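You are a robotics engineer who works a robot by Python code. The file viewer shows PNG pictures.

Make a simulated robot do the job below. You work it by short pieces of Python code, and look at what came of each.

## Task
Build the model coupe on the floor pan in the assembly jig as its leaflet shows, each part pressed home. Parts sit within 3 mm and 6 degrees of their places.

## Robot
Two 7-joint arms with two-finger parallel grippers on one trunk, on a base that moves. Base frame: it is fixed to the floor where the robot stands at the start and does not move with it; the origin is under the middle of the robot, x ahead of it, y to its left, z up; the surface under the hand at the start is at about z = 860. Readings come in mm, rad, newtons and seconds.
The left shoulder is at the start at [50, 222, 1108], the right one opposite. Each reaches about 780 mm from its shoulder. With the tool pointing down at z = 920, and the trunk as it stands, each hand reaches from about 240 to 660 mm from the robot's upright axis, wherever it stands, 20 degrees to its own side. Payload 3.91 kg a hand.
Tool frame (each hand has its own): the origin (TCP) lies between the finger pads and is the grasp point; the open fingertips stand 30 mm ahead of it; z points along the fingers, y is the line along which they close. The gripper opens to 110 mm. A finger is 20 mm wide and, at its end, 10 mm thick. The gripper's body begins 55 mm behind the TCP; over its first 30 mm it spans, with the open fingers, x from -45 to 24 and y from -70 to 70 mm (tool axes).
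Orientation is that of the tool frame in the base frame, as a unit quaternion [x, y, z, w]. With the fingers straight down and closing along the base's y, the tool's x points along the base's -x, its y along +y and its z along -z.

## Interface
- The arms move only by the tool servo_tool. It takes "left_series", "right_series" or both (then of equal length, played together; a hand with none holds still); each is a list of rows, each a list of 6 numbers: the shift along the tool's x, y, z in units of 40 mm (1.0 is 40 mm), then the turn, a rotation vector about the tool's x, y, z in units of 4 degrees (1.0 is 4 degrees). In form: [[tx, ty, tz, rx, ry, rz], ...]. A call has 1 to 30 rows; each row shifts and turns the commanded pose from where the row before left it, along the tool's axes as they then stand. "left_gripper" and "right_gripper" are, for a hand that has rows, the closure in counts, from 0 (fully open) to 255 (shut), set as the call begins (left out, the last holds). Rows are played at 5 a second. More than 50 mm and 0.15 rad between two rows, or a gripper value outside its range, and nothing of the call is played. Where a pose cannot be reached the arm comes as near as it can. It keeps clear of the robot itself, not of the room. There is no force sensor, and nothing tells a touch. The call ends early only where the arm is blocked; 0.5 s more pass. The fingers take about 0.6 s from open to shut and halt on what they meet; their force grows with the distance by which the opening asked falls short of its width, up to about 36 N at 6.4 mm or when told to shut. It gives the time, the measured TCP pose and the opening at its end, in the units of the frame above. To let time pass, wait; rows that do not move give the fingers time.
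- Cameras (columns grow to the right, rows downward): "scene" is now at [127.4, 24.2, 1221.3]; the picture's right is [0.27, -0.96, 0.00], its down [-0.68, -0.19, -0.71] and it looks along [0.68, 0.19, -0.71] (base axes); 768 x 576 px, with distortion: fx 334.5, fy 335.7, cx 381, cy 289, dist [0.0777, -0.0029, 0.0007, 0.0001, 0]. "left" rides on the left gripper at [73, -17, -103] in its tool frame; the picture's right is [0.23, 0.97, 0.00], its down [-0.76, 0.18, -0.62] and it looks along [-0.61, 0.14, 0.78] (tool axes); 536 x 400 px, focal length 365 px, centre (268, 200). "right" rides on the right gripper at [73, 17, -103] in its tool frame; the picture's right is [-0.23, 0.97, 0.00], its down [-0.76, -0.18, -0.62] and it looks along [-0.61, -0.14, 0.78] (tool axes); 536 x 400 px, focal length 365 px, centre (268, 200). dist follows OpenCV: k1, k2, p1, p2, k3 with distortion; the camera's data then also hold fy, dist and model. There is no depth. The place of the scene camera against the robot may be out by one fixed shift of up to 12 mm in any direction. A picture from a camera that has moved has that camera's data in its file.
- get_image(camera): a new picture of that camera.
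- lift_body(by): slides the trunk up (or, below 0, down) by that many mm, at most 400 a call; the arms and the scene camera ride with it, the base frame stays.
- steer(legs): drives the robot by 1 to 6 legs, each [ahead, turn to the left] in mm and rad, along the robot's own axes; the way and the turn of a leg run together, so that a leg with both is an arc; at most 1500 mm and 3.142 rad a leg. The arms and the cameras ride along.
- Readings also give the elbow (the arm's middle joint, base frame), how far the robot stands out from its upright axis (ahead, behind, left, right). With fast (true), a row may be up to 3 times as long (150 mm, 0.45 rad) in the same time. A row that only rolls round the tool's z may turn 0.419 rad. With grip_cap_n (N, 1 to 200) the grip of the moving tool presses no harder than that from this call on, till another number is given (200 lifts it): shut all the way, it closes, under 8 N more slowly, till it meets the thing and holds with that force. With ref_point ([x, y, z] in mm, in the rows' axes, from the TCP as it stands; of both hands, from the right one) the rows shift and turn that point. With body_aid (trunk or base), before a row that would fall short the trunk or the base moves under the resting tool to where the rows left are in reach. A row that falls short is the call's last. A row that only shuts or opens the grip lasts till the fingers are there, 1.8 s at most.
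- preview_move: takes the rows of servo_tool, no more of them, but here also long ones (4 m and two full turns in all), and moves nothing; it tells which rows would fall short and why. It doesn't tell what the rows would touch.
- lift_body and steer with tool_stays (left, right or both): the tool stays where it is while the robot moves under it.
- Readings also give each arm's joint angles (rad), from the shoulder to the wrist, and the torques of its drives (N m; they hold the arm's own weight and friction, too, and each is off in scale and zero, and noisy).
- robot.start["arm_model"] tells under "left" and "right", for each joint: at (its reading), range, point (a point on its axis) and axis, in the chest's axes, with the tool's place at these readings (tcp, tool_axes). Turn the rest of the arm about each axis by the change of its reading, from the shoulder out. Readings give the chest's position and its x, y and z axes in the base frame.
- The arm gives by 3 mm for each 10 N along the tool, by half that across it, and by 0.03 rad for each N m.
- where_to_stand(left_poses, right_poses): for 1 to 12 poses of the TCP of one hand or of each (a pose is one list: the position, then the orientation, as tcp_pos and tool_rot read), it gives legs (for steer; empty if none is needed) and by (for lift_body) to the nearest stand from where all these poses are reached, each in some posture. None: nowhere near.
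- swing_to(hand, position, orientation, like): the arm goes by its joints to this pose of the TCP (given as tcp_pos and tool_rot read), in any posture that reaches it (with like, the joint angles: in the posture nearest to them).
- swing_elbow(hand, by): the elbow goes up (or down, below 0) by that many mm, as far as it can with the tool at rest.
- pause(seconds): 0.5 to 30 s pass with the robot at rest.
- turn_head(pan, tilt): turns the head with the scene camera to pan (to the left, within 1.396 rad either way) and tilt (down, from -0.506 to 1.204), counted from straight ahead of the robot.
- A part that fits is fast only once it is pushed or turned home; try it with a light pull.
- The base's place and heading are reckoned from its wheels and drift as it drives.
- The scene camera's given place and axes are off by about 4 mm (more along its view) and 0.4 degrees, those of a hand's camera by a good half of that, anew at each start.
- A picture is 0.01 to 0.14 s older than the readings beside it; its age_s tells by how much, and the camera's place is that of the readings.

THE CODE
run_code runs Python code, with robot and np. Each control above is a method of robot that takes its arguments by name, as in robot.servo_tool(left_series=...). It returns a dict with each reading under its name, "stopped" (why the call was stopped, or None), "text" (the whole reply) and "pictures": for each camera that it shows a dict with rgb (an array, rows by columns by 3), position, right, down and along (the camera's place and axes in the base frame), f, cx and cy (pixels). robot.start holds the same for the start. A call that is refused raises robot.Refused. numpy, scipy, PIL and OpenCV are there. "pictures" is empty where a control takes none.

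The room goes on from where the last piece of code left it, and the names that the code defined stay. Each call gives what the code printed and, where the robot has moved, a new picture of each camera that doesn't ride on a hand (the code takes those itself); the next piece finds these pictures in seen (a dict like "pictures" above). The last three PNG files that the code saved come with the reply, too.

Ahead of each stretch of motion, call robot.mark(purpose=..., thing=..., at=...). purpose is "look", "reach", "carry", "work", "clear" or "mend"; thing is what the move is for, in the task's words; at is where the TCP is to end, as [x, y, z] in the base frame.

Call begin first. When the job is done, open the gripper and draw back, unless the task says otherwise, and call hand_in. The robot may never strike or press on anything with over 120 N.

Request:
begin()

```text
The code runs in /workdir/runs/start0.
clock: 0.0
left_tcp_pos: [320.7, 245.8, 1178.6]
left_tool_rot: [0.0, 1.0, 0.0, 0.0]
left_finger_gap: 110.2
left_joint angles: [-0.129, 2.372, 0.672, 1.89, -0.672, 1.658, -2.44]
left_joint torques: [5.74, 4.85, 3.25, -4.29, 0.03, -0.02, -0.01]
left_elbow: [94.8, 422.0, 1326.7]
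right_tcp_pos: [402.6, 17.6, 1117.6]
right_tool_rot: [0.0, 1.0, -0.001, -0.001]
right_finger_gap: 110.0
right_joint angles: [1.841, 0.12, -1.237, 1.414, -1.344, 1.963, -1.756]
right_joint torques: [9.19, 0.68, 7.43, 0.65, -0.2, -0.1, -0.19]
right_elbow: [336.1, -240.6, 1192.8]
trunk travel left (down, up): [-350.0, 132.0]
robot x, y, heading: [3.1, -1.5, -0.002]
stands out: [448.0, 293.0, 495.0, 304.0]
chest position: [0.2, -1.1, 1106.9]
chest axes: [[1.0, 0.0, 0.0], [0.0, 1.0, 0.0], [0.0, 0.0, 1.0]]
head pan, tilt: [0.271, 0.785]
at 0 s; pictures: scene
```

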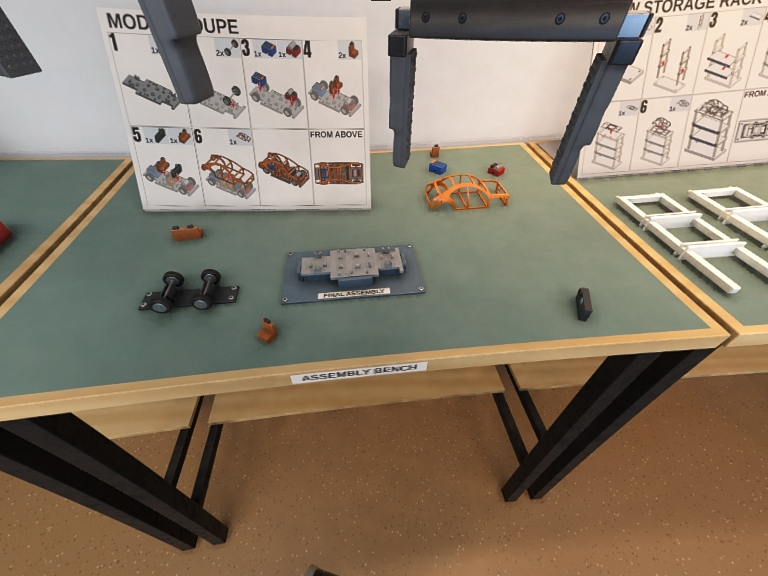

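```python
from PIL import Image
import cv2, json
print(robot.start.keys())
print(robot.start['text'])
print(robot.start['arm_model'])
P={}
for c in ['scene','left','right']:
    r=robot.get_image(camera=c)
    p=r['pictures'][c]
    P[c]=p
    print(c,{k:v for k,v in p.items() if k!='rgb'})
Image.fromarray(P['left']['rgb']).resize((1072,800),Image.LANCZOS).save('l.png')
Image.fromarray(P['right']['rgb']).resize((1072,800),Image.LANCZOS).save('r.png')
Image.fromarray(P['scene']['rgb']).crop((90,0,390,225)).resize((1500,1125),Image.LANCZOS).save('s.png')
```

```text
dict_keys(['stopped', 'text', 'clock', 'left_tcp_pos', 'left_tool_rot', 'left_finger_gap', 'left_joint angles', 'left_joint torques', 'left_elbow', 'right_tcp_pos', 'right_tool_rot', 'right_finger_gap', 'right_joint angles', 'right_joint torques', 'right_elbow', 'trunk travel left (down, up)', 'robot x, y, heading', 'stands out', 'chest position', 'chest axes', 'head pan, tilt', 'pictures', 'arm_model'])
clock: 0.0
left_tcp_pos: [320.7, 245.8, 1178.6]
left_tool_rot: [0.0, 1.0, 0.0, 0.0]
left_finger_gap: 110.2
left_joint angles: [-0.129, 2.372, 0.672, 1.89, -0.672, 1.658, -2.44]
left_joint torques: [5.74, 4.85, 3.25, -4.29, 0.03, -0.02, -0.01]
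left_elbow: [94.8, 422.0, 1326.7]
right_tcp_pos: [402.6, 17.6, 1117.6]
right_tool_rot: [0.0, 1.0, -0.001, -0.001]
right_finger_gap: 110.0
right_joint angles: [1.841, 0.12, -1.237, 1.414, -1.344, 1.963, -1.756]
right_joint torques: [9.19, 0.68, 7.43, 0.65, -0.2, -0.1, -0.19]
right_elbow: [336.1, -240.6, 1192.8]
trunk travel left (down, up): [-350.0, 132.0]
robot x, y, heading: [3.1, -1.5, -0.002]
stands out: [448.0, 293.0, 495.0, 304.0]
chest position: [0.2, -1.1, 1106.9]
chest axes: [[1.0, 0.0, 0.0], [0.0, 1.0, 0.0], [0.0, 0.0, 1.0]]
head pan, tilt: [0.271, 0.785]
{'left': {'at': [-0.1295, 2.3726, 0.67195, 1.89019, -0.67178, 1.65876, -2.43962], 'range': [[-1.15192, 2.96706], [-0.40143, 2.56563], [-2.56563, 2.56563], [0.03491, 2.51327], [-2.86234, 2.86234], [-2.00713, 2.00713], [-3.00197, 3.00197]], 'point': [[50.0, 157.8, 0.0], [50.0, 222.2, 0.0], [58.3, 284.3, 63.6], [94.3, 420.3, 218.6], [171.4, 371.4, 242.3], [320.3, 245.4, 259.5], [320.3, 245.4, 204.5]], 'axis': [[0.0, -1.0, 0.0], [0.9916, 0.0, -0.1292], [-0.0928, -0.6955, -0.7125], [0.547, 0.5623, -0.6201], [-0.7607, 0.6431, -0.0879], [0.6456, 0.7637, -0.0002], [0.0001, 0.0002, 1.0]], 'slides': [False, False, False, False, False, False, False], 'tcp': [320.3, 245.4, 69.5], 'tool_axes': [[-1.0, -0.0001, 0.0001], [-0.0001, 1.0, -0.0002], [-0.0001, -0.0002, -1.0]]}, 'right': {'at': [1.84167, 0.11973, -1.23691, 1.41337, -1.34338, 1.96402, -1.75667], 'range': [[-1.15192, 2.96706], [-0.40143, 2.56563], [-2.56563, 2.56563], [0.03491, 2.51327], [-2.86234, 2.86234], [-2.00713, 2.00713], [-3.00197, 3.00197]], 'point': [[50.0, -157.8, 0.0], [50.0, -222.2, 0.0], [135.4, -232.9, 23.7], [335.1, -239.0, 86.0], [369.7, -160.7, 125.4], [403.2, 17.1, 200.5], [403.1, 17.1, 145.5]], 'axis': [[0.0, -1.0, 0.0], [0.2675, 0.0, -0.9635], [0.9566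, -0.1194, 0.2656], [-0.2905, -0.3253, 0.8999], [0.1708, 0.9077, 0.3833], [-0.9828, 0.1849, 0.0001], [-0.0001, 0.0001, -1.0]], 'slides': [False, False, False, False, False, False, False], 'tcp': [403.1, 17.1, 10.5], 'tool_axes': [[-1.0, 0.0001, 0.0001], [0.0001, 1.0, 0.0001], [-0.0001, 0.0001, -1.0]]}}
scene {'position': array([ 127.4,   24.2, 1221.3]), 'right': array([ 0.2671, -0.9637,  0.    ]), 'down': array([-0.6809, -0.1887, -0.7076]), 'along': array([ 0.6819,  0.189 , -0.7066]), 'f': 334.5, 'cx': 381.0, 'cy': 289.0, 'fy': 335.7, 'dist': array([ 0.0777, -0.0029,  0.0007,  0.0001,  0.    ]), 'model': 'radial', 'age_s': 0.047}
left {'position': array([ 248.3,  228.2, 1280.7]), 'right': array([-2.265e-01,  9.740e-01, -1.000e-04]), 'down': array([0.7613, 0.1771, 0.6237]), 'along': array([ 0.6075,  0.1412, -0.7816]), 'f': 364.9, 'cx': 268.0, 'cy': 200.0, 'age_s': 0.024}
right {'position': array([ 330.7,   34.6, 1222. ]), 'right': array([ 2.283e-01,  9.736e-01, -7.000e-04]), 'down': array([ 0.7614, -0.1781,  0.6233]), 'along': array([ 0.6067, -0.1429, -0.782 ]), 'f': 364.9, 'cx': 268.0, 'cy': 200.0, 'age_s': 0.042}
at 0 s; pictures: l.png, r.png, s.png
```

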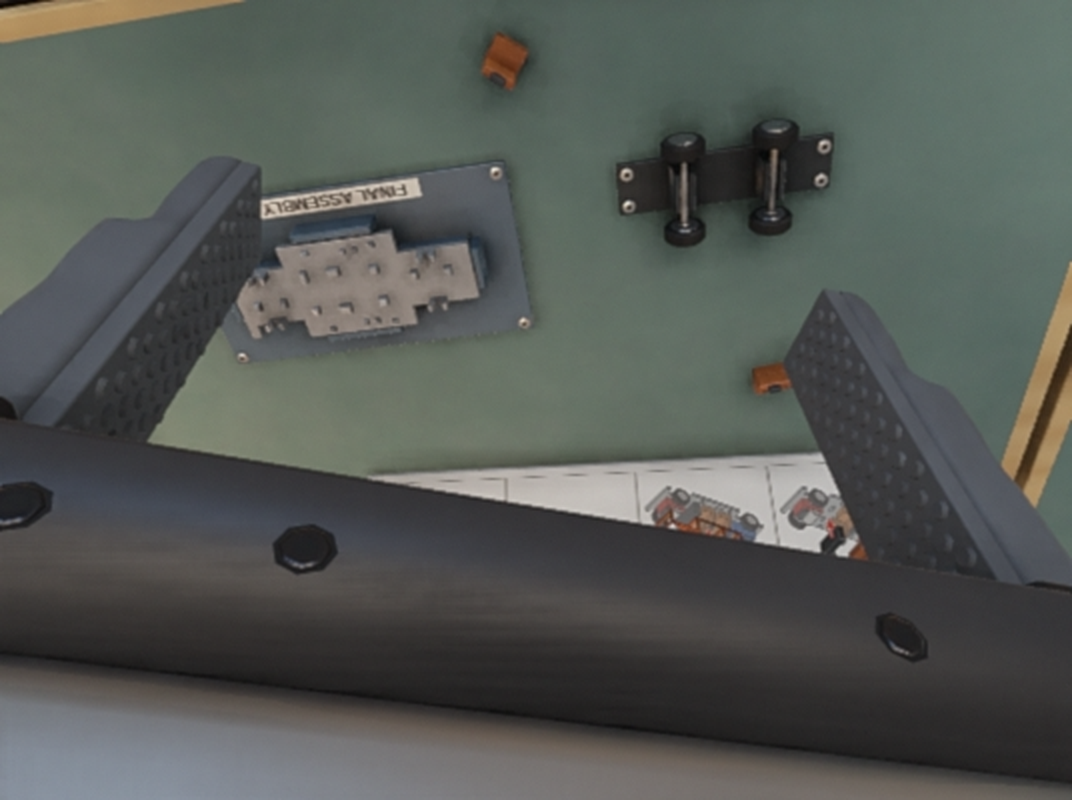

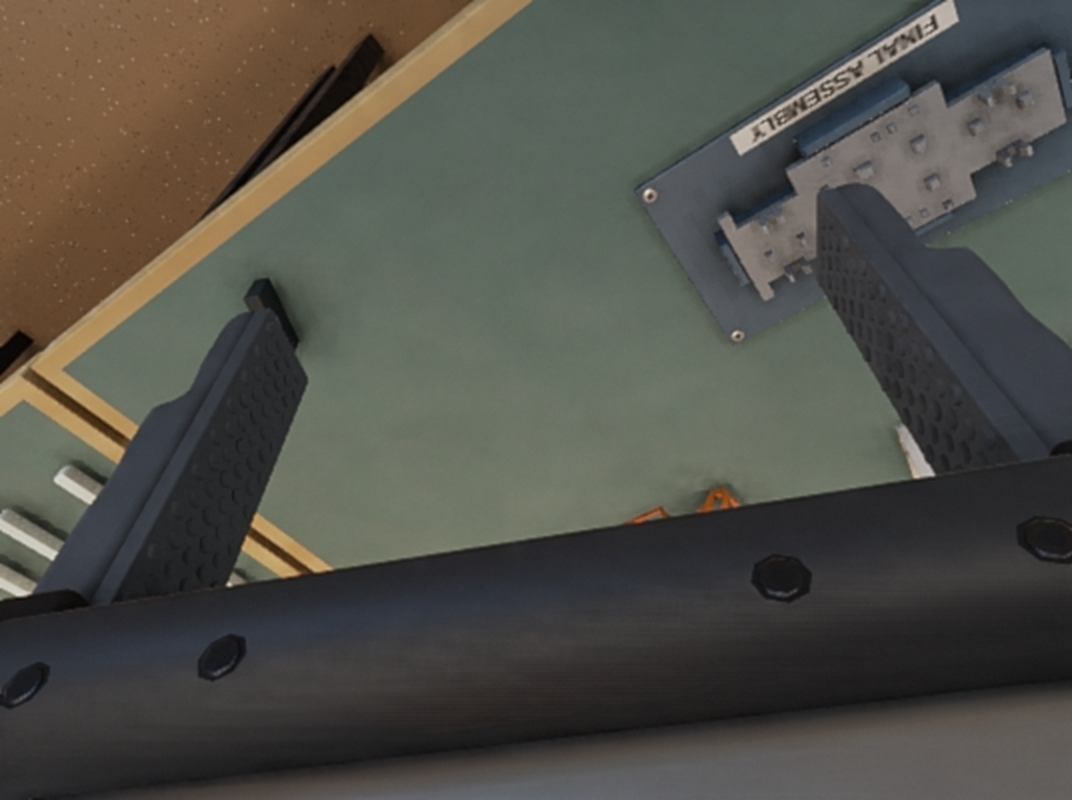

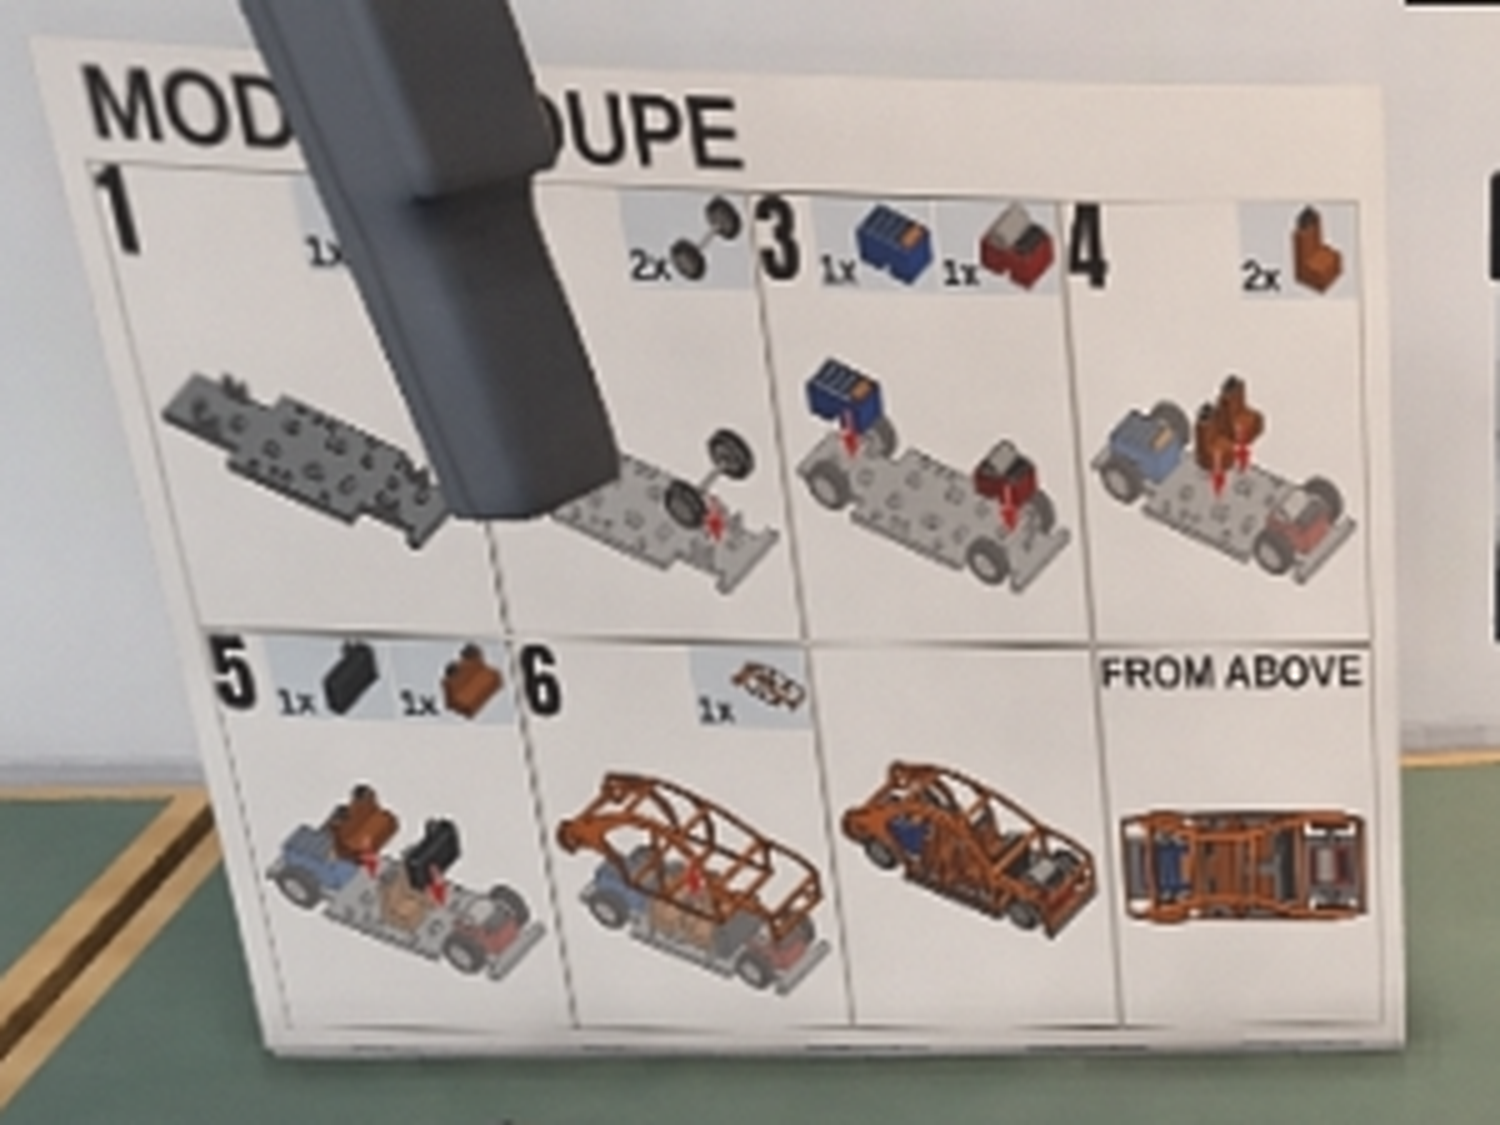

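```python
from scipy.spatial.transform import Rotation as Rot
def camR(p): return np.array([p['right'],p['down'],p['along']])
def K(p): return np.array([[p['f'],0,p['cx']],[0,p.get('fy',p['f']),p['cy']],[0,0,1.]])
def proj(p,X):
    X=np.atleast_2d(np.array(X,float))
    c=(X-p['position'])@camR(p).T
    x=c[:,0]/c[:,2]; y=c[:,1]/c[:,2]
    if 'dist' in p:
        k1,k2,p1,p2,k3=p['dist']; r2=x*x+y*y
        rad=1+k1*r2+k2*r2**2+k3*r2**3
        x,y=x*rad+2*p1*x*y+p2*(r2+2*x*x), y*rad+p1*(r2+2*y*y)+2*p2*x*y
    return np.stack([p['f']*x+p['cx'],p.get('fy',p['f'])*y+p['cy']],1)
def ray(p,uv):
    uv=np.atleast_2d(np.array(uv,float))
    d=np.array(p['dist'],float) if 'dist' in p else np.zeros(5)
    n=cv2.undistortPoints(uv.reshape(-1,1,2),K(p),d).reshape(-1,2)
    v=np.c_[n,np.ones(len(n))]@camR(p)
    return v/np.linalg.norm(v,axis=1,keepdims=True)
def onz(p,uv,z):
    v=ray(p,uv); t=(z-p['position'][2])/v[:,2]
    return p['position']+v*t[:,None]
def tri(obs):
    A=np.zeros((3,3));b=np.zeros(3)
    for p,uv in obs:
        v=ray(p,uv)[0]; M=np.eye(3)-np.outer(v,v); A+=M;b+=M@p['position']
    X=np.linalg.solve(A,b)
    return X,[np.round(proj(p,X)[0]-uv,1) for p,uv in obs]
from PIL import ImageDraw
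def crop(p,box,s,name=None,grid=10,gamma=1.0):
    im=Image.fromarray(p['rgb']).crop(box)
    im=im.resize((int(im.width*s),int(im.height*s)),Image.BICUBIC)
    if gamma!=1: im=Image.fromarray((255*(np.array(im)/255.)**gamma).astype(np.uint8))
    d=ImageDraw.Draw(im)
    if grid:
        for u in range((box[0]//grid+1)*grid,box[2],grid):
            x=(u-box[0]+.5)*s; d.line([(x,0),(x,6)],fill='yellow'); d.text((x-8,7),str(u),fill='yellow')
        for v in range((box[1]//grid+1)*grid,box[3],grid):
            y=(v-box[1]+.5)*s; d.line([(0,y),(6,y)],fill='yellow'); d.text((8,y-5),str(v),fill='yellow')
    if name: im.save(name)
    return im
def ortho(p,z,xr,yr,s,name=None,grid=10,gamma=1.0):
    # up = +x, right = -y
    H=int((xr[1]-xr[0])*s); W=int((yr[1]-yr[0])*s)
    X=xr[1]-(np.arange(H)+.5)/s; Y=yr[1]-(np.arange(W)+.5)/s
    XX,YY=np.meshgrid(X,Y,indexing='ij')
    uv=proj(p,np.c_[XX.ravel(),YY.ravel(),np.full(XX.size,z)]).reshape(H,W,2).astype(np.float32)
    a=cv2.remap(p['rgb'],uv[...,0],uv[...,1],cv2.INTER_CUBIC)
    if gamma!=1: a=(255*(a/255.)**gamma).astype(np.uint8)
    im=Image.fromarray(a); d=ImageDraw.Draw(im,'RGBA')
    if grid:
        for x in range(int(np.ceil(xr[0]/grid))*grid,int(xr[1])+1,grid):
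            r=(xr[1]-x)*s; d.line([(0,r),(W,r)],fill=(255,255,0,45)); d.text((2,r-5),str(x),fill='yellow')
        for y in range(int(np.ceil(yr[0]/grid))*grid,int(yr[1])+1,grid):
            c=(yr[1]-y)*s; d.line([(c,0),(c,H)],fill=(255,255,0,45)); d.text((c-8,2),str(y),fill='yellow')
    if name: im.save(name)
    return im
S0=P['scene'];L0=P['left'];R0=P['right']
crop(S0,(400,130,540,225),10,'a.png')
crop(S0,(120,210,440,355),4.5,'b.png',20)
ortho(S0,860,(250,950),(-400,650),1.3,'c.png',50)
```

```text
at 0 s; pictures: a.png, b.png, c.png
```

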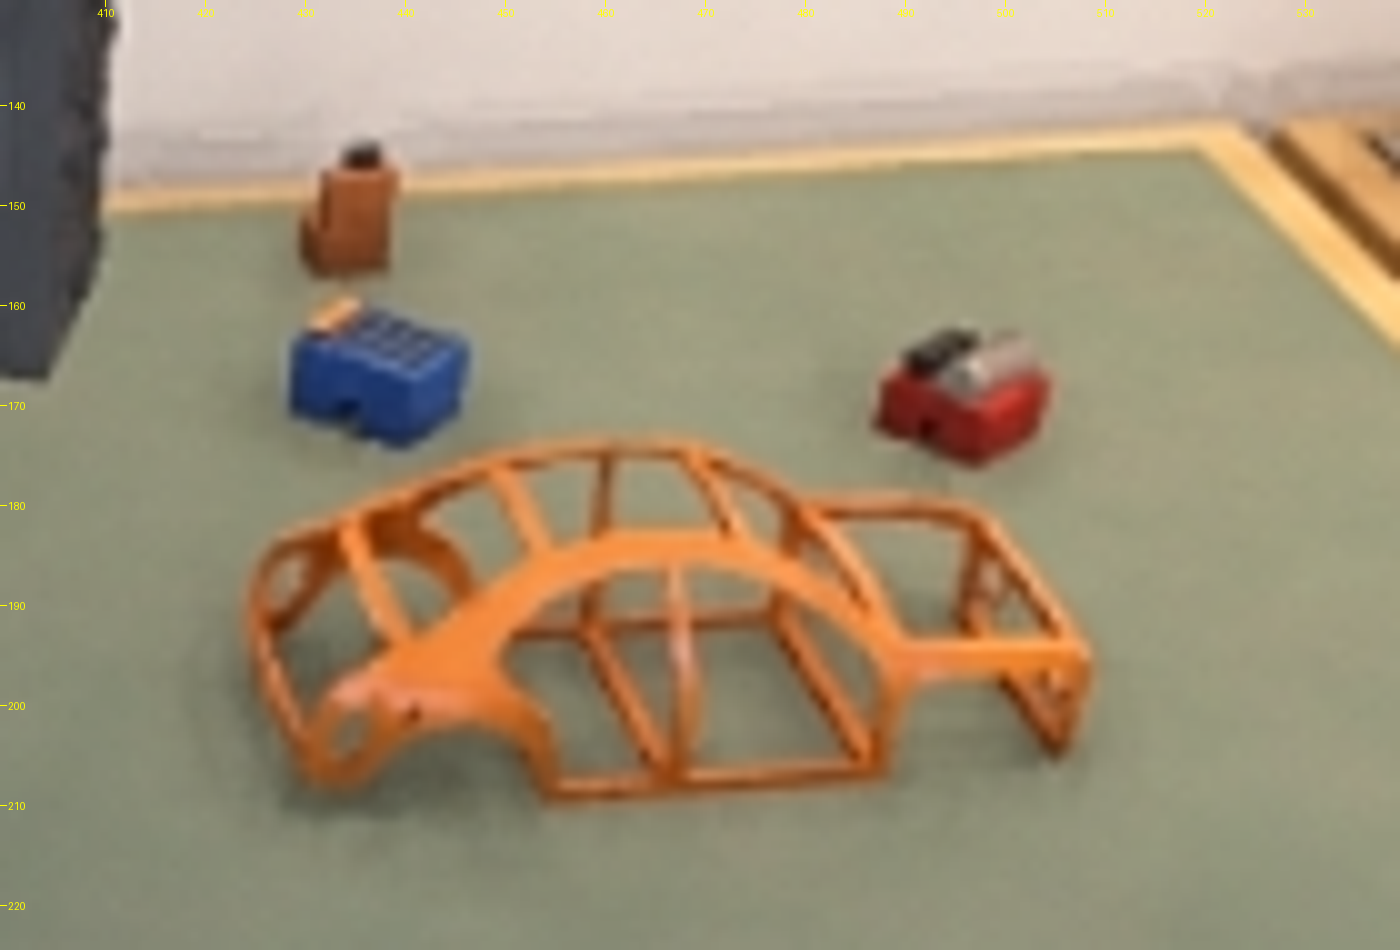

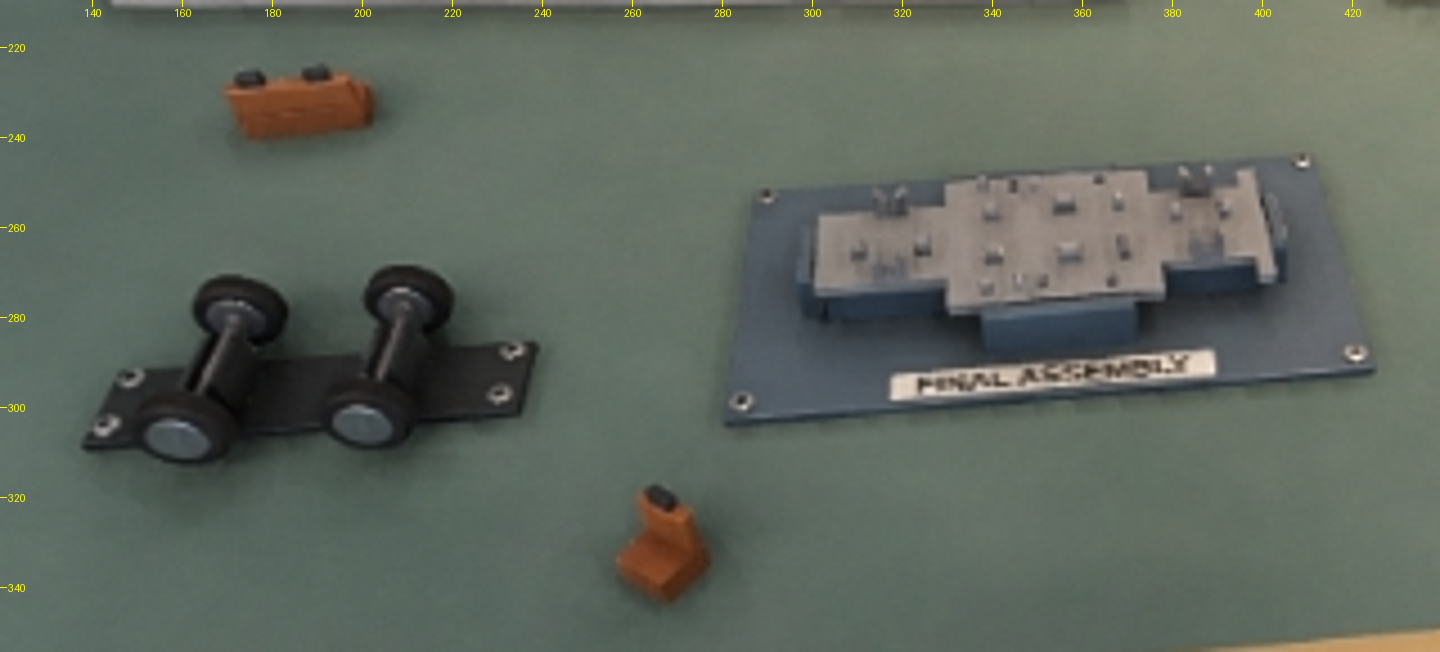

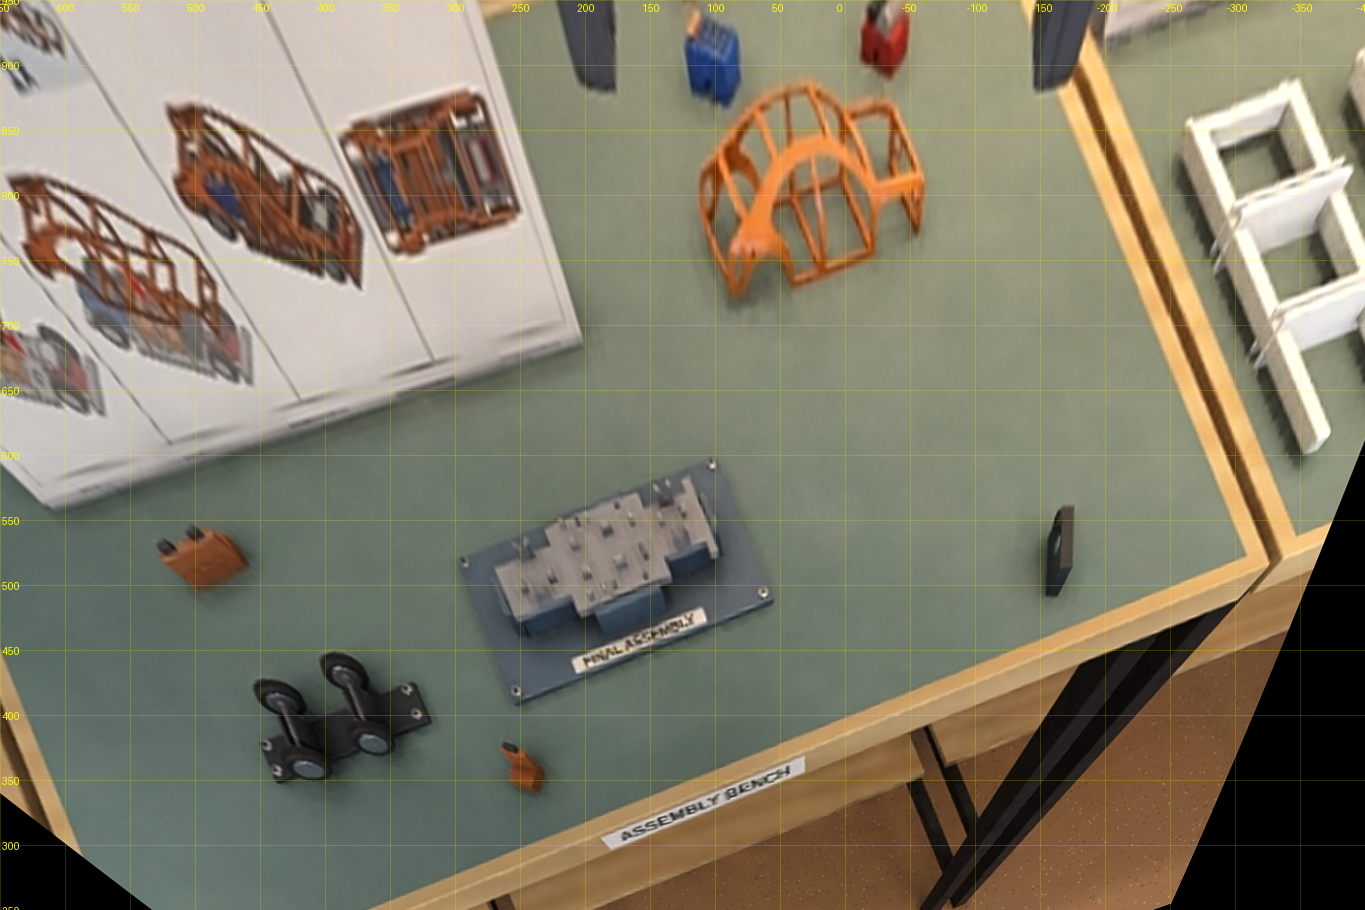

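```python
crop(L0,(105,70,275,190),8,'a.png')
crop(R0,(310,0,536,180),6,'b.png')
crop(S0,(275,235,430,310),9,'c.png')
sc={'nl':(284.4,298.6),'fl':(290,253),'fr':(408.6,245.5),'nr':(420.5,287.8)}
l={'nl':(247.7,86.2),'fl':(261.7,161.3),'fr':(121.2,178.3)}
r={'nr':(324.7,97.7),'fr':(368.7,167.7)}
for k in sc:
    obs=[(S0,sc[k])]
    if k in l: obs.append((L0,l[k]))
    if k in r: obs.append((R0,r[k]))
    print(k,tri(obs))
    print('   ',[np.round(onz(p,uv,864)[0],1) for p,uv in obs])
print(tri([(L0,l['fr']),(R0,r['fr'])]))
```

```text
nl (array([405.71247082, 241.79145566, 877.22720846]), [array([ 0.5, -0.4]), array([ 0.5, -0.6])])
    [array([415.5, 250.5, 864. ]), array([411.7, 241.8, 864. ])]
fl (array([498.83125227, 278.77456067, 878.83203698]), [array([ 0.5, -0.4]), array([ 0.6, -0.6])])
    [array([513.6, 290.1, 864. ]), array([509.1, 280.1, 864. ])]
fr (array([580.08259294,  97.05353462, 869.81048431]), [array([2.2, 0.3]), array([-0. ,  2.2]), array([ 2.3, -3.3])])
    [array([587.5, 102.1, 864. ]), array([580.9,  95.3, 864. ]), array([588.2,  95.1, 864. ])]
nr (array([490.88207678,  59.59342936, 863.97998913]), [array([2.1, 0.3]), array([ 3. , -0.9])])
    [array([490.7,  62.8, 864. ]), array([491.1,  56.4, 864. ])]
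(array([585.58360445,  94.6692319 , 862.70374009]), [array([-0.1,  2.1]), array([-0.8, -2.4])])
at 0 s; pictures: a.png, b.png, c.png
```

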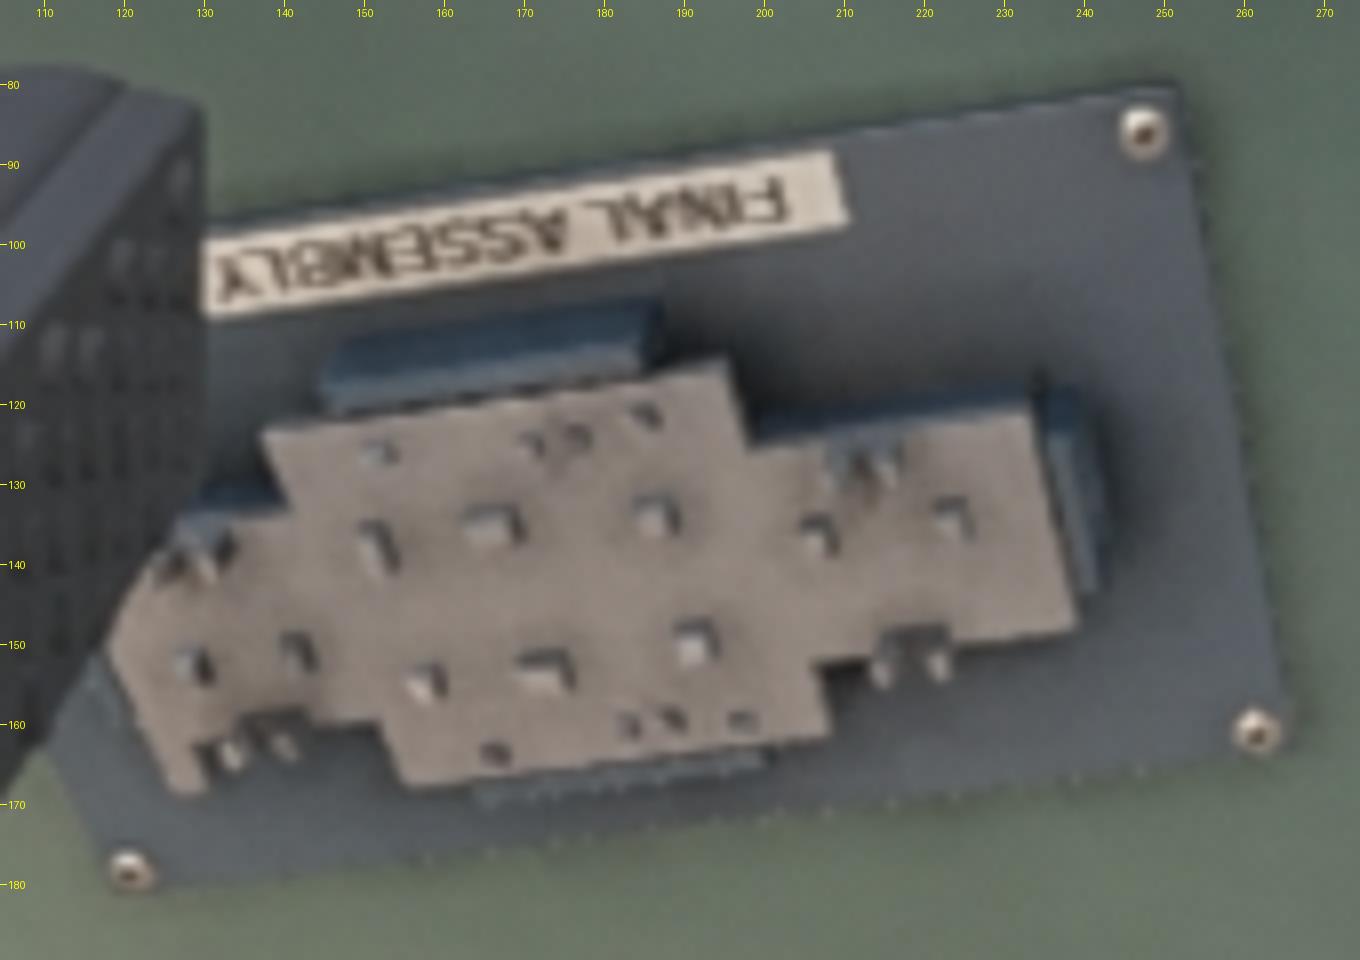

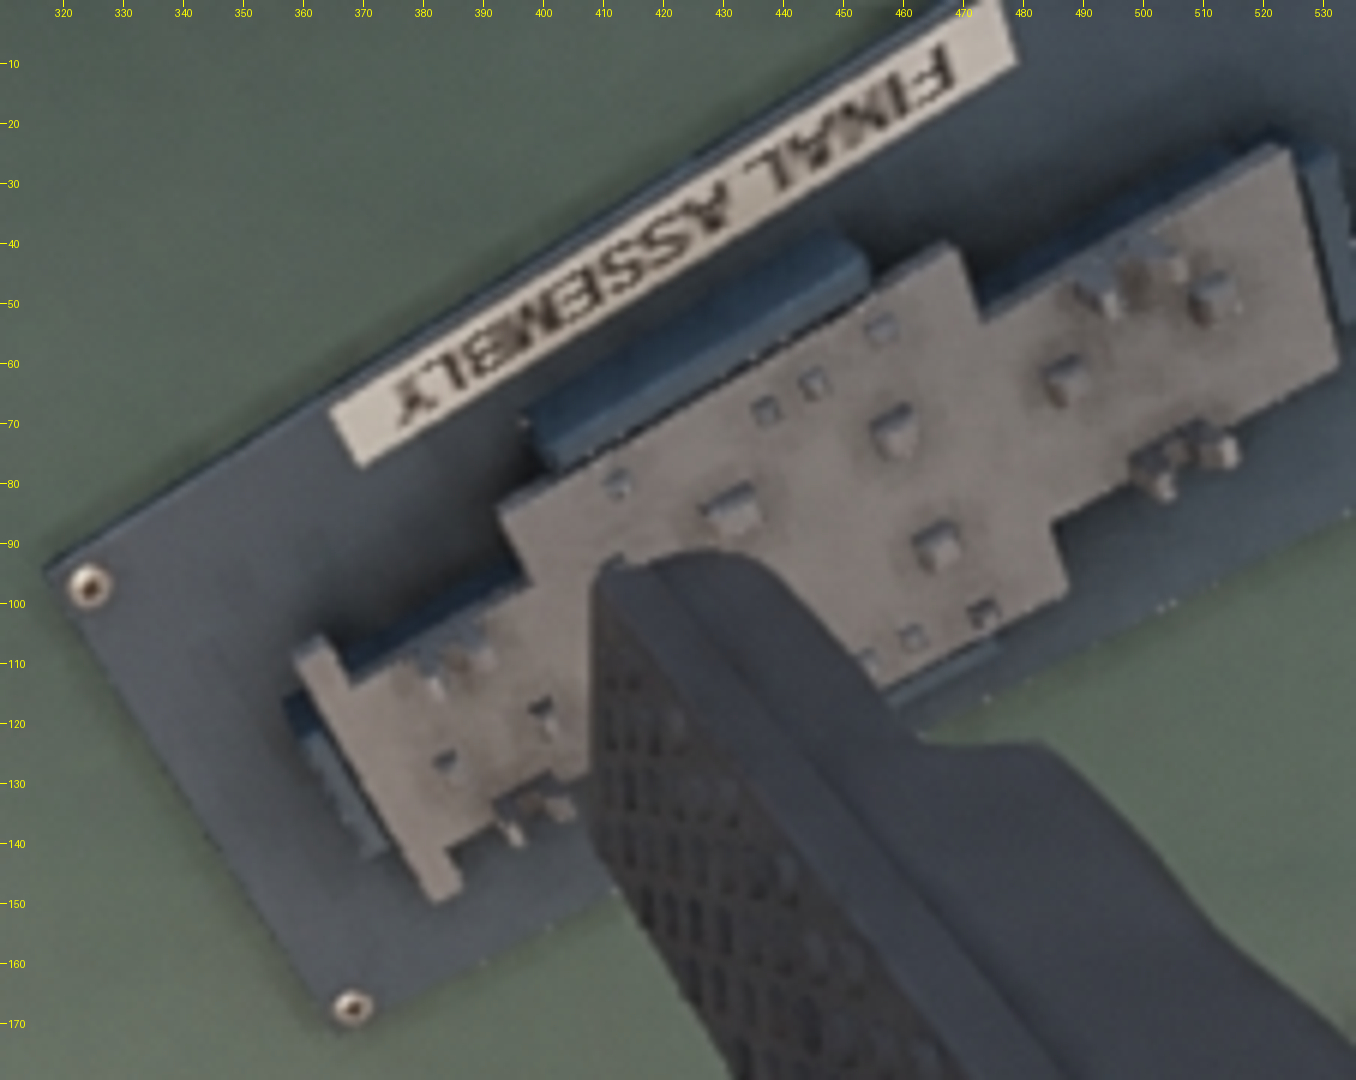

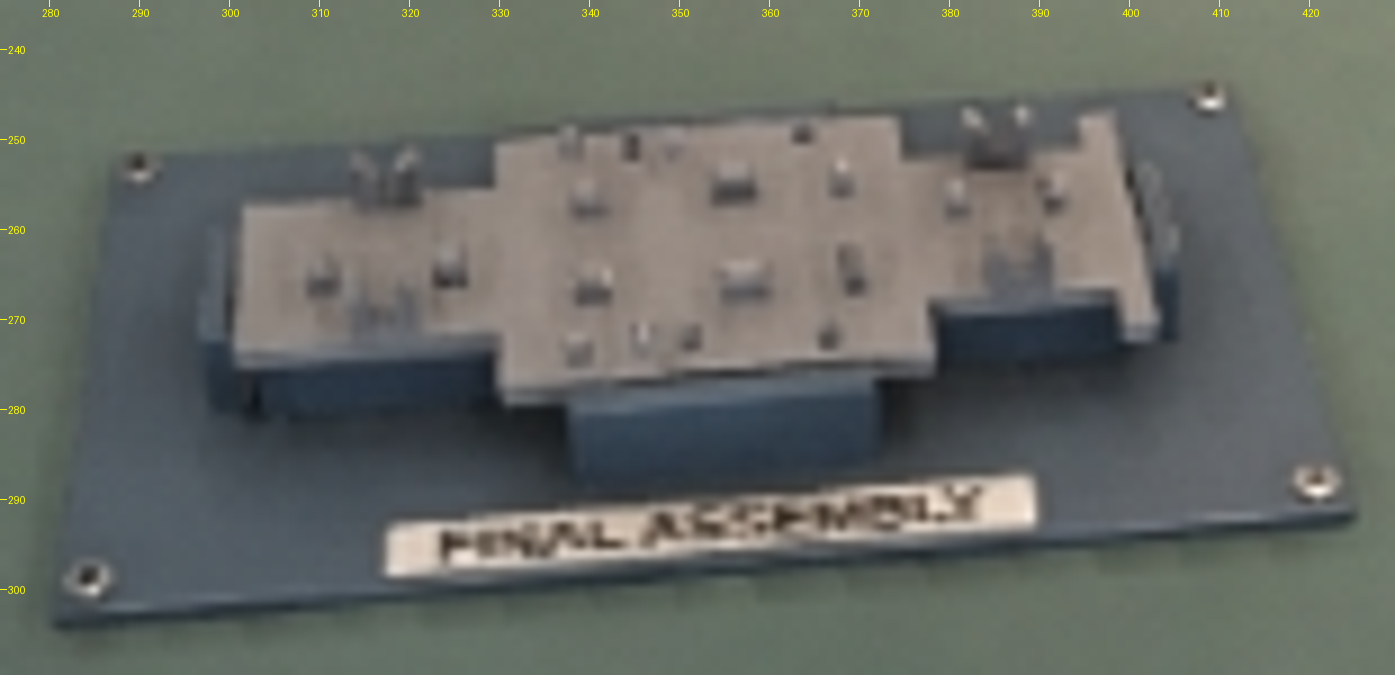

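```python
e=onz(S0,[(10,405),(400,361),(728,335)],860); print(e)
d=e[2]-e[0]; th=np.arctan2(d[0],-d[1]); print(np.degrees(th))
def Rz(a): return Rot.from_euler('z',a,degrees=True).as_matrix()
T=Rz(np.degrees(th))
pts={'edge':(400,361),'seatA':(267,337),'bench':(188,237),'dash':(584,313),'batt':(438,170),'eng':(496,172),'seatB':(434,155),'body':(468,200),'ax1':(166,296),'ax2':(206,293),'jig':(352,272),'leafL':(143,211),'leafR':(371,209),'back':(470,146),'tableR':(728,335)}
for k,v in pts.items():
    X=onz(S0,v,860)[0]; print(k,X.round(),(T.T@X).round())
print(onz(S0,(315,568),200),onz(S0,(315,568),300))
D=np.array([[-1,0,0],[0,1,0],[0,0,-1.]])
def Ry(a): return Rot.from_euler('y',a,degrees=True).as_matrix()
def Rx(a): return Rot.from_euler('x',a,degrees=True).as_matrix()
def pose(p,R): return list(map(float,p))+list(map(float,Rot.from_matrix(R).as_quat()))
for tilt in (0,20,35,50):
    try:
        r=robot.where_to_stand(right_poses=[pose([965,110,905],Rz(21)@Ry(-tilt)@D)])
        print(tilt,r['text'])
    except Exception as ex: print(ex)
```

```text
[[ 202.14750854  456.32096036  860.        ]
 [ 359.74759227   63.87519803  860.        ]
 [ 514.61750685 -323.97334001  860.        ]]
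21.823705350025804
edge [360.  64. 860.] [358. -74. 860.]
seatA [349. 242. 860.] [414.  95. 860.]
bench [510. 482. 860.] [652. 258. 860.]
dash [ 506. -164.  860.] [ 409. -340.  860.]
batt [888.  97. 860.] [ 861. -240.  860.]
eng [910. -32. 860.] [ 833. -368.  860.]
seatB [965. 119. 860.] [ 940. -248.  860.]
body [772.  18. 860.] [ 723. -271.  860.]
ax1 [379. 419. 860.] [507. 248. 860.]
ax2 [399. 368. 860.] [507. 194. 860.]
jig [501. 176. 860.] [530. -23. 860.]
leafL [557. 612. 860.] [744. 361. 860.]
leafR [688. 200. 860.] [713. -70. 860.]
back [1040.   38.  860.] [ 980. -351.  860.]
tableR [ 515. -324.  860.] [ 357. -492.  860.]
[[202.95606683 202.38551934 200.        ]] [[195.55803816 184.93858706 300.        ]]
0 legs: None
by: None
20 legs: [[0.0, -0.588], [270.4, 0.0], [0.0, 2.159]]
by: 0.0
35 legs: [[0.0, -0.588], [270.4, 0.0], [0.0, 2.159]]
by: 0.0
50 legs: [[150.0, 0.0], [0.0, 1.047]]
by: -100.0
at 0 s; pictures: scene
```

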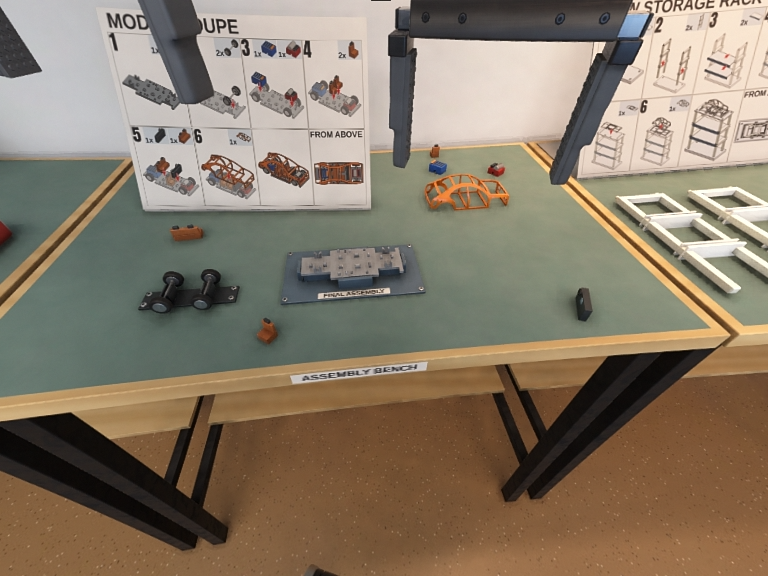

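```python
for k,v in {'legL':(222,540),'legR':(510,497)}.items():
    X=onz(S0,v,0)[0]; print(k,X.round(),(T.T@X).round())
for z in (100,150,200,250,300,400):
    print(z,[(T.T@onz(S0,v,z)[0]).round() for v in [(210,422),(505,390)]])
crop(S0,(120,340,640,576),2.8,'a.png',20,0.7)
for tilt in (0,10,20,30):
  for hand in ('right','left'):
    try:
        ps=[pose([965,110,905],Rz(21)@Ry(-tilt)@D),pose([501,176,930],Rz(21)@Ry(-tilt)@D)]
        r=robot.where_to_stand(**{hand+'_poses':ps})
        print(tilt,hand,r['text'])
    except Exception as ex: print(ex)
robot.mark(purpose='look',thing='base and room under the assembly bench',at=[402.6,17.6,1117.6])
r=robot.turn_head(pan=0.0,tilt=1.2)
print(r['text'])
```

```text
legL [207. 519.   0.] [385. 405.   0.]
legR [ 533. -280.    0.] [ 391. -458.    0.]
100 [array([687., 485., 100.]), array([ 685., -536.,  100.])]
150 [array([662., 462., 150.]), array([ 660., -513.,  150.])]
200 [array([637., 440., 200.]), array([ 635., -490.,  200.])]
250 [array([612., 417., 250.]), array([ 610., -467.,  250.])]
300 [array([587., 394., 300.]), array([ 586., -445.,  300.])]
400 [array([537., 349., 400.]), array([ 536., -399.,  400.])]
0 right legs: None
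by: None
0 left legs: [[0.0, -0.588], [270.4, 0.0], [0.0, -0.459]]
by: 0.0
10 right legs: [[0.0, -0.588], [270.4, 0.0], [0.0, 2.159]]
by: 0.0
10 left legs: [[0.0, -0.588], [270.4, 0.0], [0.0, -0.459]]
by: 0.0
20 right legs: [[0.0, -0.588], [270.4, 0.0], [0.0, 2.159]]
by: 0.0
20 left legs: [[0.0, -0.588], [270.4, 0.0], [0.0, -0.459]]
by: 0.0
30 right legs: [[0.0, -0.588], [270.4, 0.0], [0.0, 2.159]]
by: 0.0
30 left legs: [[0.0, -0.588], [270.4, 0.0], [0.0, -0.459]]
by: 0.0
clock: 1.3
left_tcp_pos: [320.7, 245.8, 1178.6]
left_tool_rot: [0.0, 1.0, 0.0, 0.0]
left_finger_gap: 110.2
left_joint angles: [-0.129, 2.372, 0.672, 1.89, -0.672, 1.658, -2.44]
left_joint torques: [5.73, 4.92, 3.33, -4.25, 0.02, -0.04, 0.0]
left_elbow: [94.8, 422.0, 1326.7]
right_tcp_pos: [402.6, 17.6, 1117.6]
right_tool_rot: [0.0, 1.0, -0.001, -0.001]
right_finger_gap: 110.0
right_joint angles: [1.841, 0.12, -1.237, 1.414, -1.344, 1.963, -1.756]
right_joint torques: [9.12, 0.33, 7.5, 0.91, -0.21, -0.05, -0.16]
right_elbow: [336.1, -240.6, 1192.8]
trunk travel left (down, up): [-350.0, 132.0]
robot x, y, heading: [3.1, -1.5, -0.002]
stands out: [448.0, 293.0, 495.0, 304.0]
chest position: [0.2, -1.1, 1106.9]
chest axes: [[1.0, 0.0, 0.0], [0.0, 1.0, 0.0], [0.0, 0.0, 1.0]]
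head pan, tilt: [0.002, 1.201]
at 1 s; pictures: scene, a.png
```

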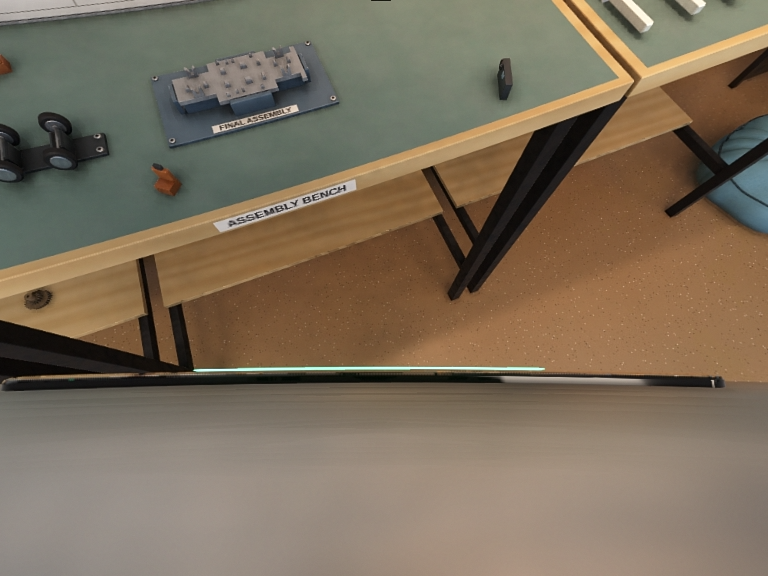

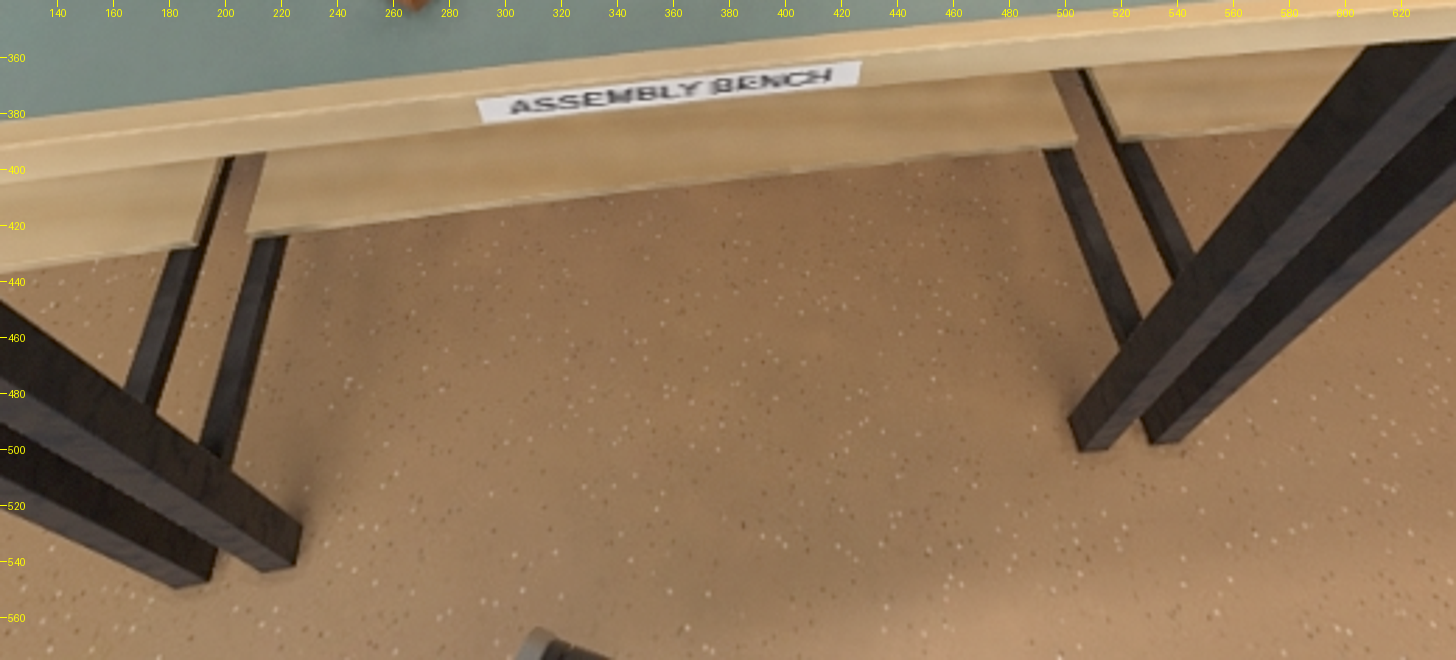

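```python
S1=seen['scene']
def legs2pose(legs,x=3.1,y=-1.5,h=-0.002):
    for a,t in legs:
        if abs(t)<1e-6: x+=a*np.cos(h);y+=a*np.sin(h)
        else:
            x+=a/t*(np.sin(h+t)-np.sin(h)); y+=-a/t*(np.cos(h+t)-np.cos(h)); h+=t
    return x,y,h
res=set()
for u in (860,900,940,980,1020):
  for v in (-300,-200,-100,100):
    for hand in ('right','left'):
        p=T@np.array([u,v,905.])
        try:
            r=robot.where_to_stand(**{hand+'_poses':[pose(p,Rz(21)@D)]})
        except Exception as ex: print(ex); continue
        if r['legs'] is None: continue
        x,y,h=legs2pose(r['legs'])
        q=T.T@np.array([x,y,0])
        print(u,v,hand,q[:2].round(),round(np.degrees(h-th)),r['by'])
```

```text
860 -300 right [ 155. -226.] 68 0.0
860 -300 left [ 155. -226.] -82 0.0
860 -200 right [ 155. -226.] 68 0.0
860 -200 left [ 155. -226.] -82 0.0
860 -100 right [141. -59.] 68 0.0
860 -100 left [169.  11.] -82 0.0
860 100 right [128. 109.] 68 0.0
860 100 left [169.  11.] -82 0.0
900 -300 right [ 155. -226.] 68 0.0
900 -300 left [ 155. -226.] -82 0.0
900 -200 right [ 155. -226.] 68 0.0
900 -200 left [ 155. -226.] -82 0.0
900 -100 right [141. -59.] 68 0.0
900 -100 left [169.  11.] -82 0.0
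900 100 right [128. 109.] 68 0.0
900 100 left [169.  11.] -82 0.0
940 -100 left [169.  11.] -82 0.0
940 100 left [169.  11.] -82 0.0
at 1 s; pictures: scene
```

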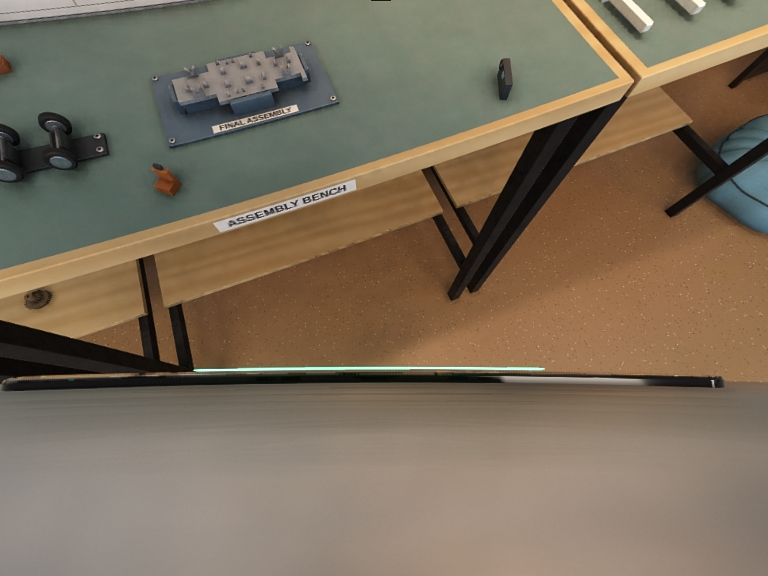

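```python
for u in (700,730,760,790):
  for v in (-250,-150,-60,0,60):
    for hd in (-22,0,10,40):
        Rr=Rz(hd); c=np.array([u,v,905.])
        pl=T@(c+Rr@np.array([0,222,0])); pr=T@(c+Rr@np.array([0,-222,0]))
        r=robot.where_to_stand(left_poses=[pose(pl,Rz(21+hd)@D)],right_poses=[pose(pr,Rz(21+hd)@D)])
        if r['legs'] is None: continue
        x,y,h=legs2pose(r['legs'])
        q=T.T@np.array([x,y,0])
        res.add((int(q[0]),int(q[1]),round(np.degrees(h-th)),r['by']))
print(sorted(res))
AM=robot.start['arm_model']
def fk(hand,q,full=False):
    m=AM[hand]; R=np.eye(3); t=np.zeros(3); pts=[];axs=[]
    for i in range(7):
        a=np.array(m['axis'][i]);a=a/np.linalg.norm(a); p=np.array(m['point'][i])
        pts.append(R@p+t); axs.append(R@a)
        Ri=Rot.from_rotvec(a*(q[i]-m['at'][i])).as_matrix()
        t=t+R@(p-Ri@p); R=R@Ri
    tcp=R@np.array(m['tcp'])+t; Rt=R@np.array(m['tool_axes']).T
    return (tcp,Rt,pts,axs) if full else (tcp,Rt)
def ik(hand,p,R,q0,iters=150):
    q=np.array(q0,float); rg=np.array(AM[hand]['range']); mid=rg.mean(1); hw=(rg[:,1]-rg[:,0])/2
    for it in range(iters):
        t,Rt,pts,axs=fk(hand,q,True)
        e=np.r_[(p-t)/300,Rot.from_matrix(R@Rt.T).as_rotvec()]
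        J=np.array([np.r_[np.cross(a,t-c)/300,a] for a,c in zip(axs,pts)]).T
        Jp=J.T@np.linalg.inv(J@J.T+1e-3*np.eye(6))
        g=-((q-mid)/hw)**5*0.1
        dq=Jp@e+(np.eye(7)-np.linalg.pinv(J)@J)@g
        dq*=min(1,0.3/np.abs(dq).max())
        q=np.clip(q+dq,rg[:,0],rg[:,1])
    t,Rt,pts,axs=fk(hand,q,True)
    return q,np.linalg.norm(p-t),np.linalg.norm(Rot.from_matrix(R@Rt.T).as_rotvec()),pts
print(fk('left',AM['left']['at']))
```

```text
[(141, -58, 38, 0.0), (141, -58, 38, 100.0), (154, -225, 38, 0.0), (154, -225, 38, 100.0), (169, 11, -22, 0.0), (183, -156, -22, 0.0), (183, -156, 8, 0.0), (197, 80, -7, 0.0), (197, 80, 8, 0.0), (211, -86, -7, 0.0), (211, -86, 8, 0.0)]
(array([320.3, 245.4,  69.5]), array([[-1.e+00, -1.e-04, -1.e-04],
       [-1.e-04,  1.e+00, -2.e-04],
       [ 1.e-04, -2.e-04, -1.e+00]]))
at 1 s; pictures: scene
```

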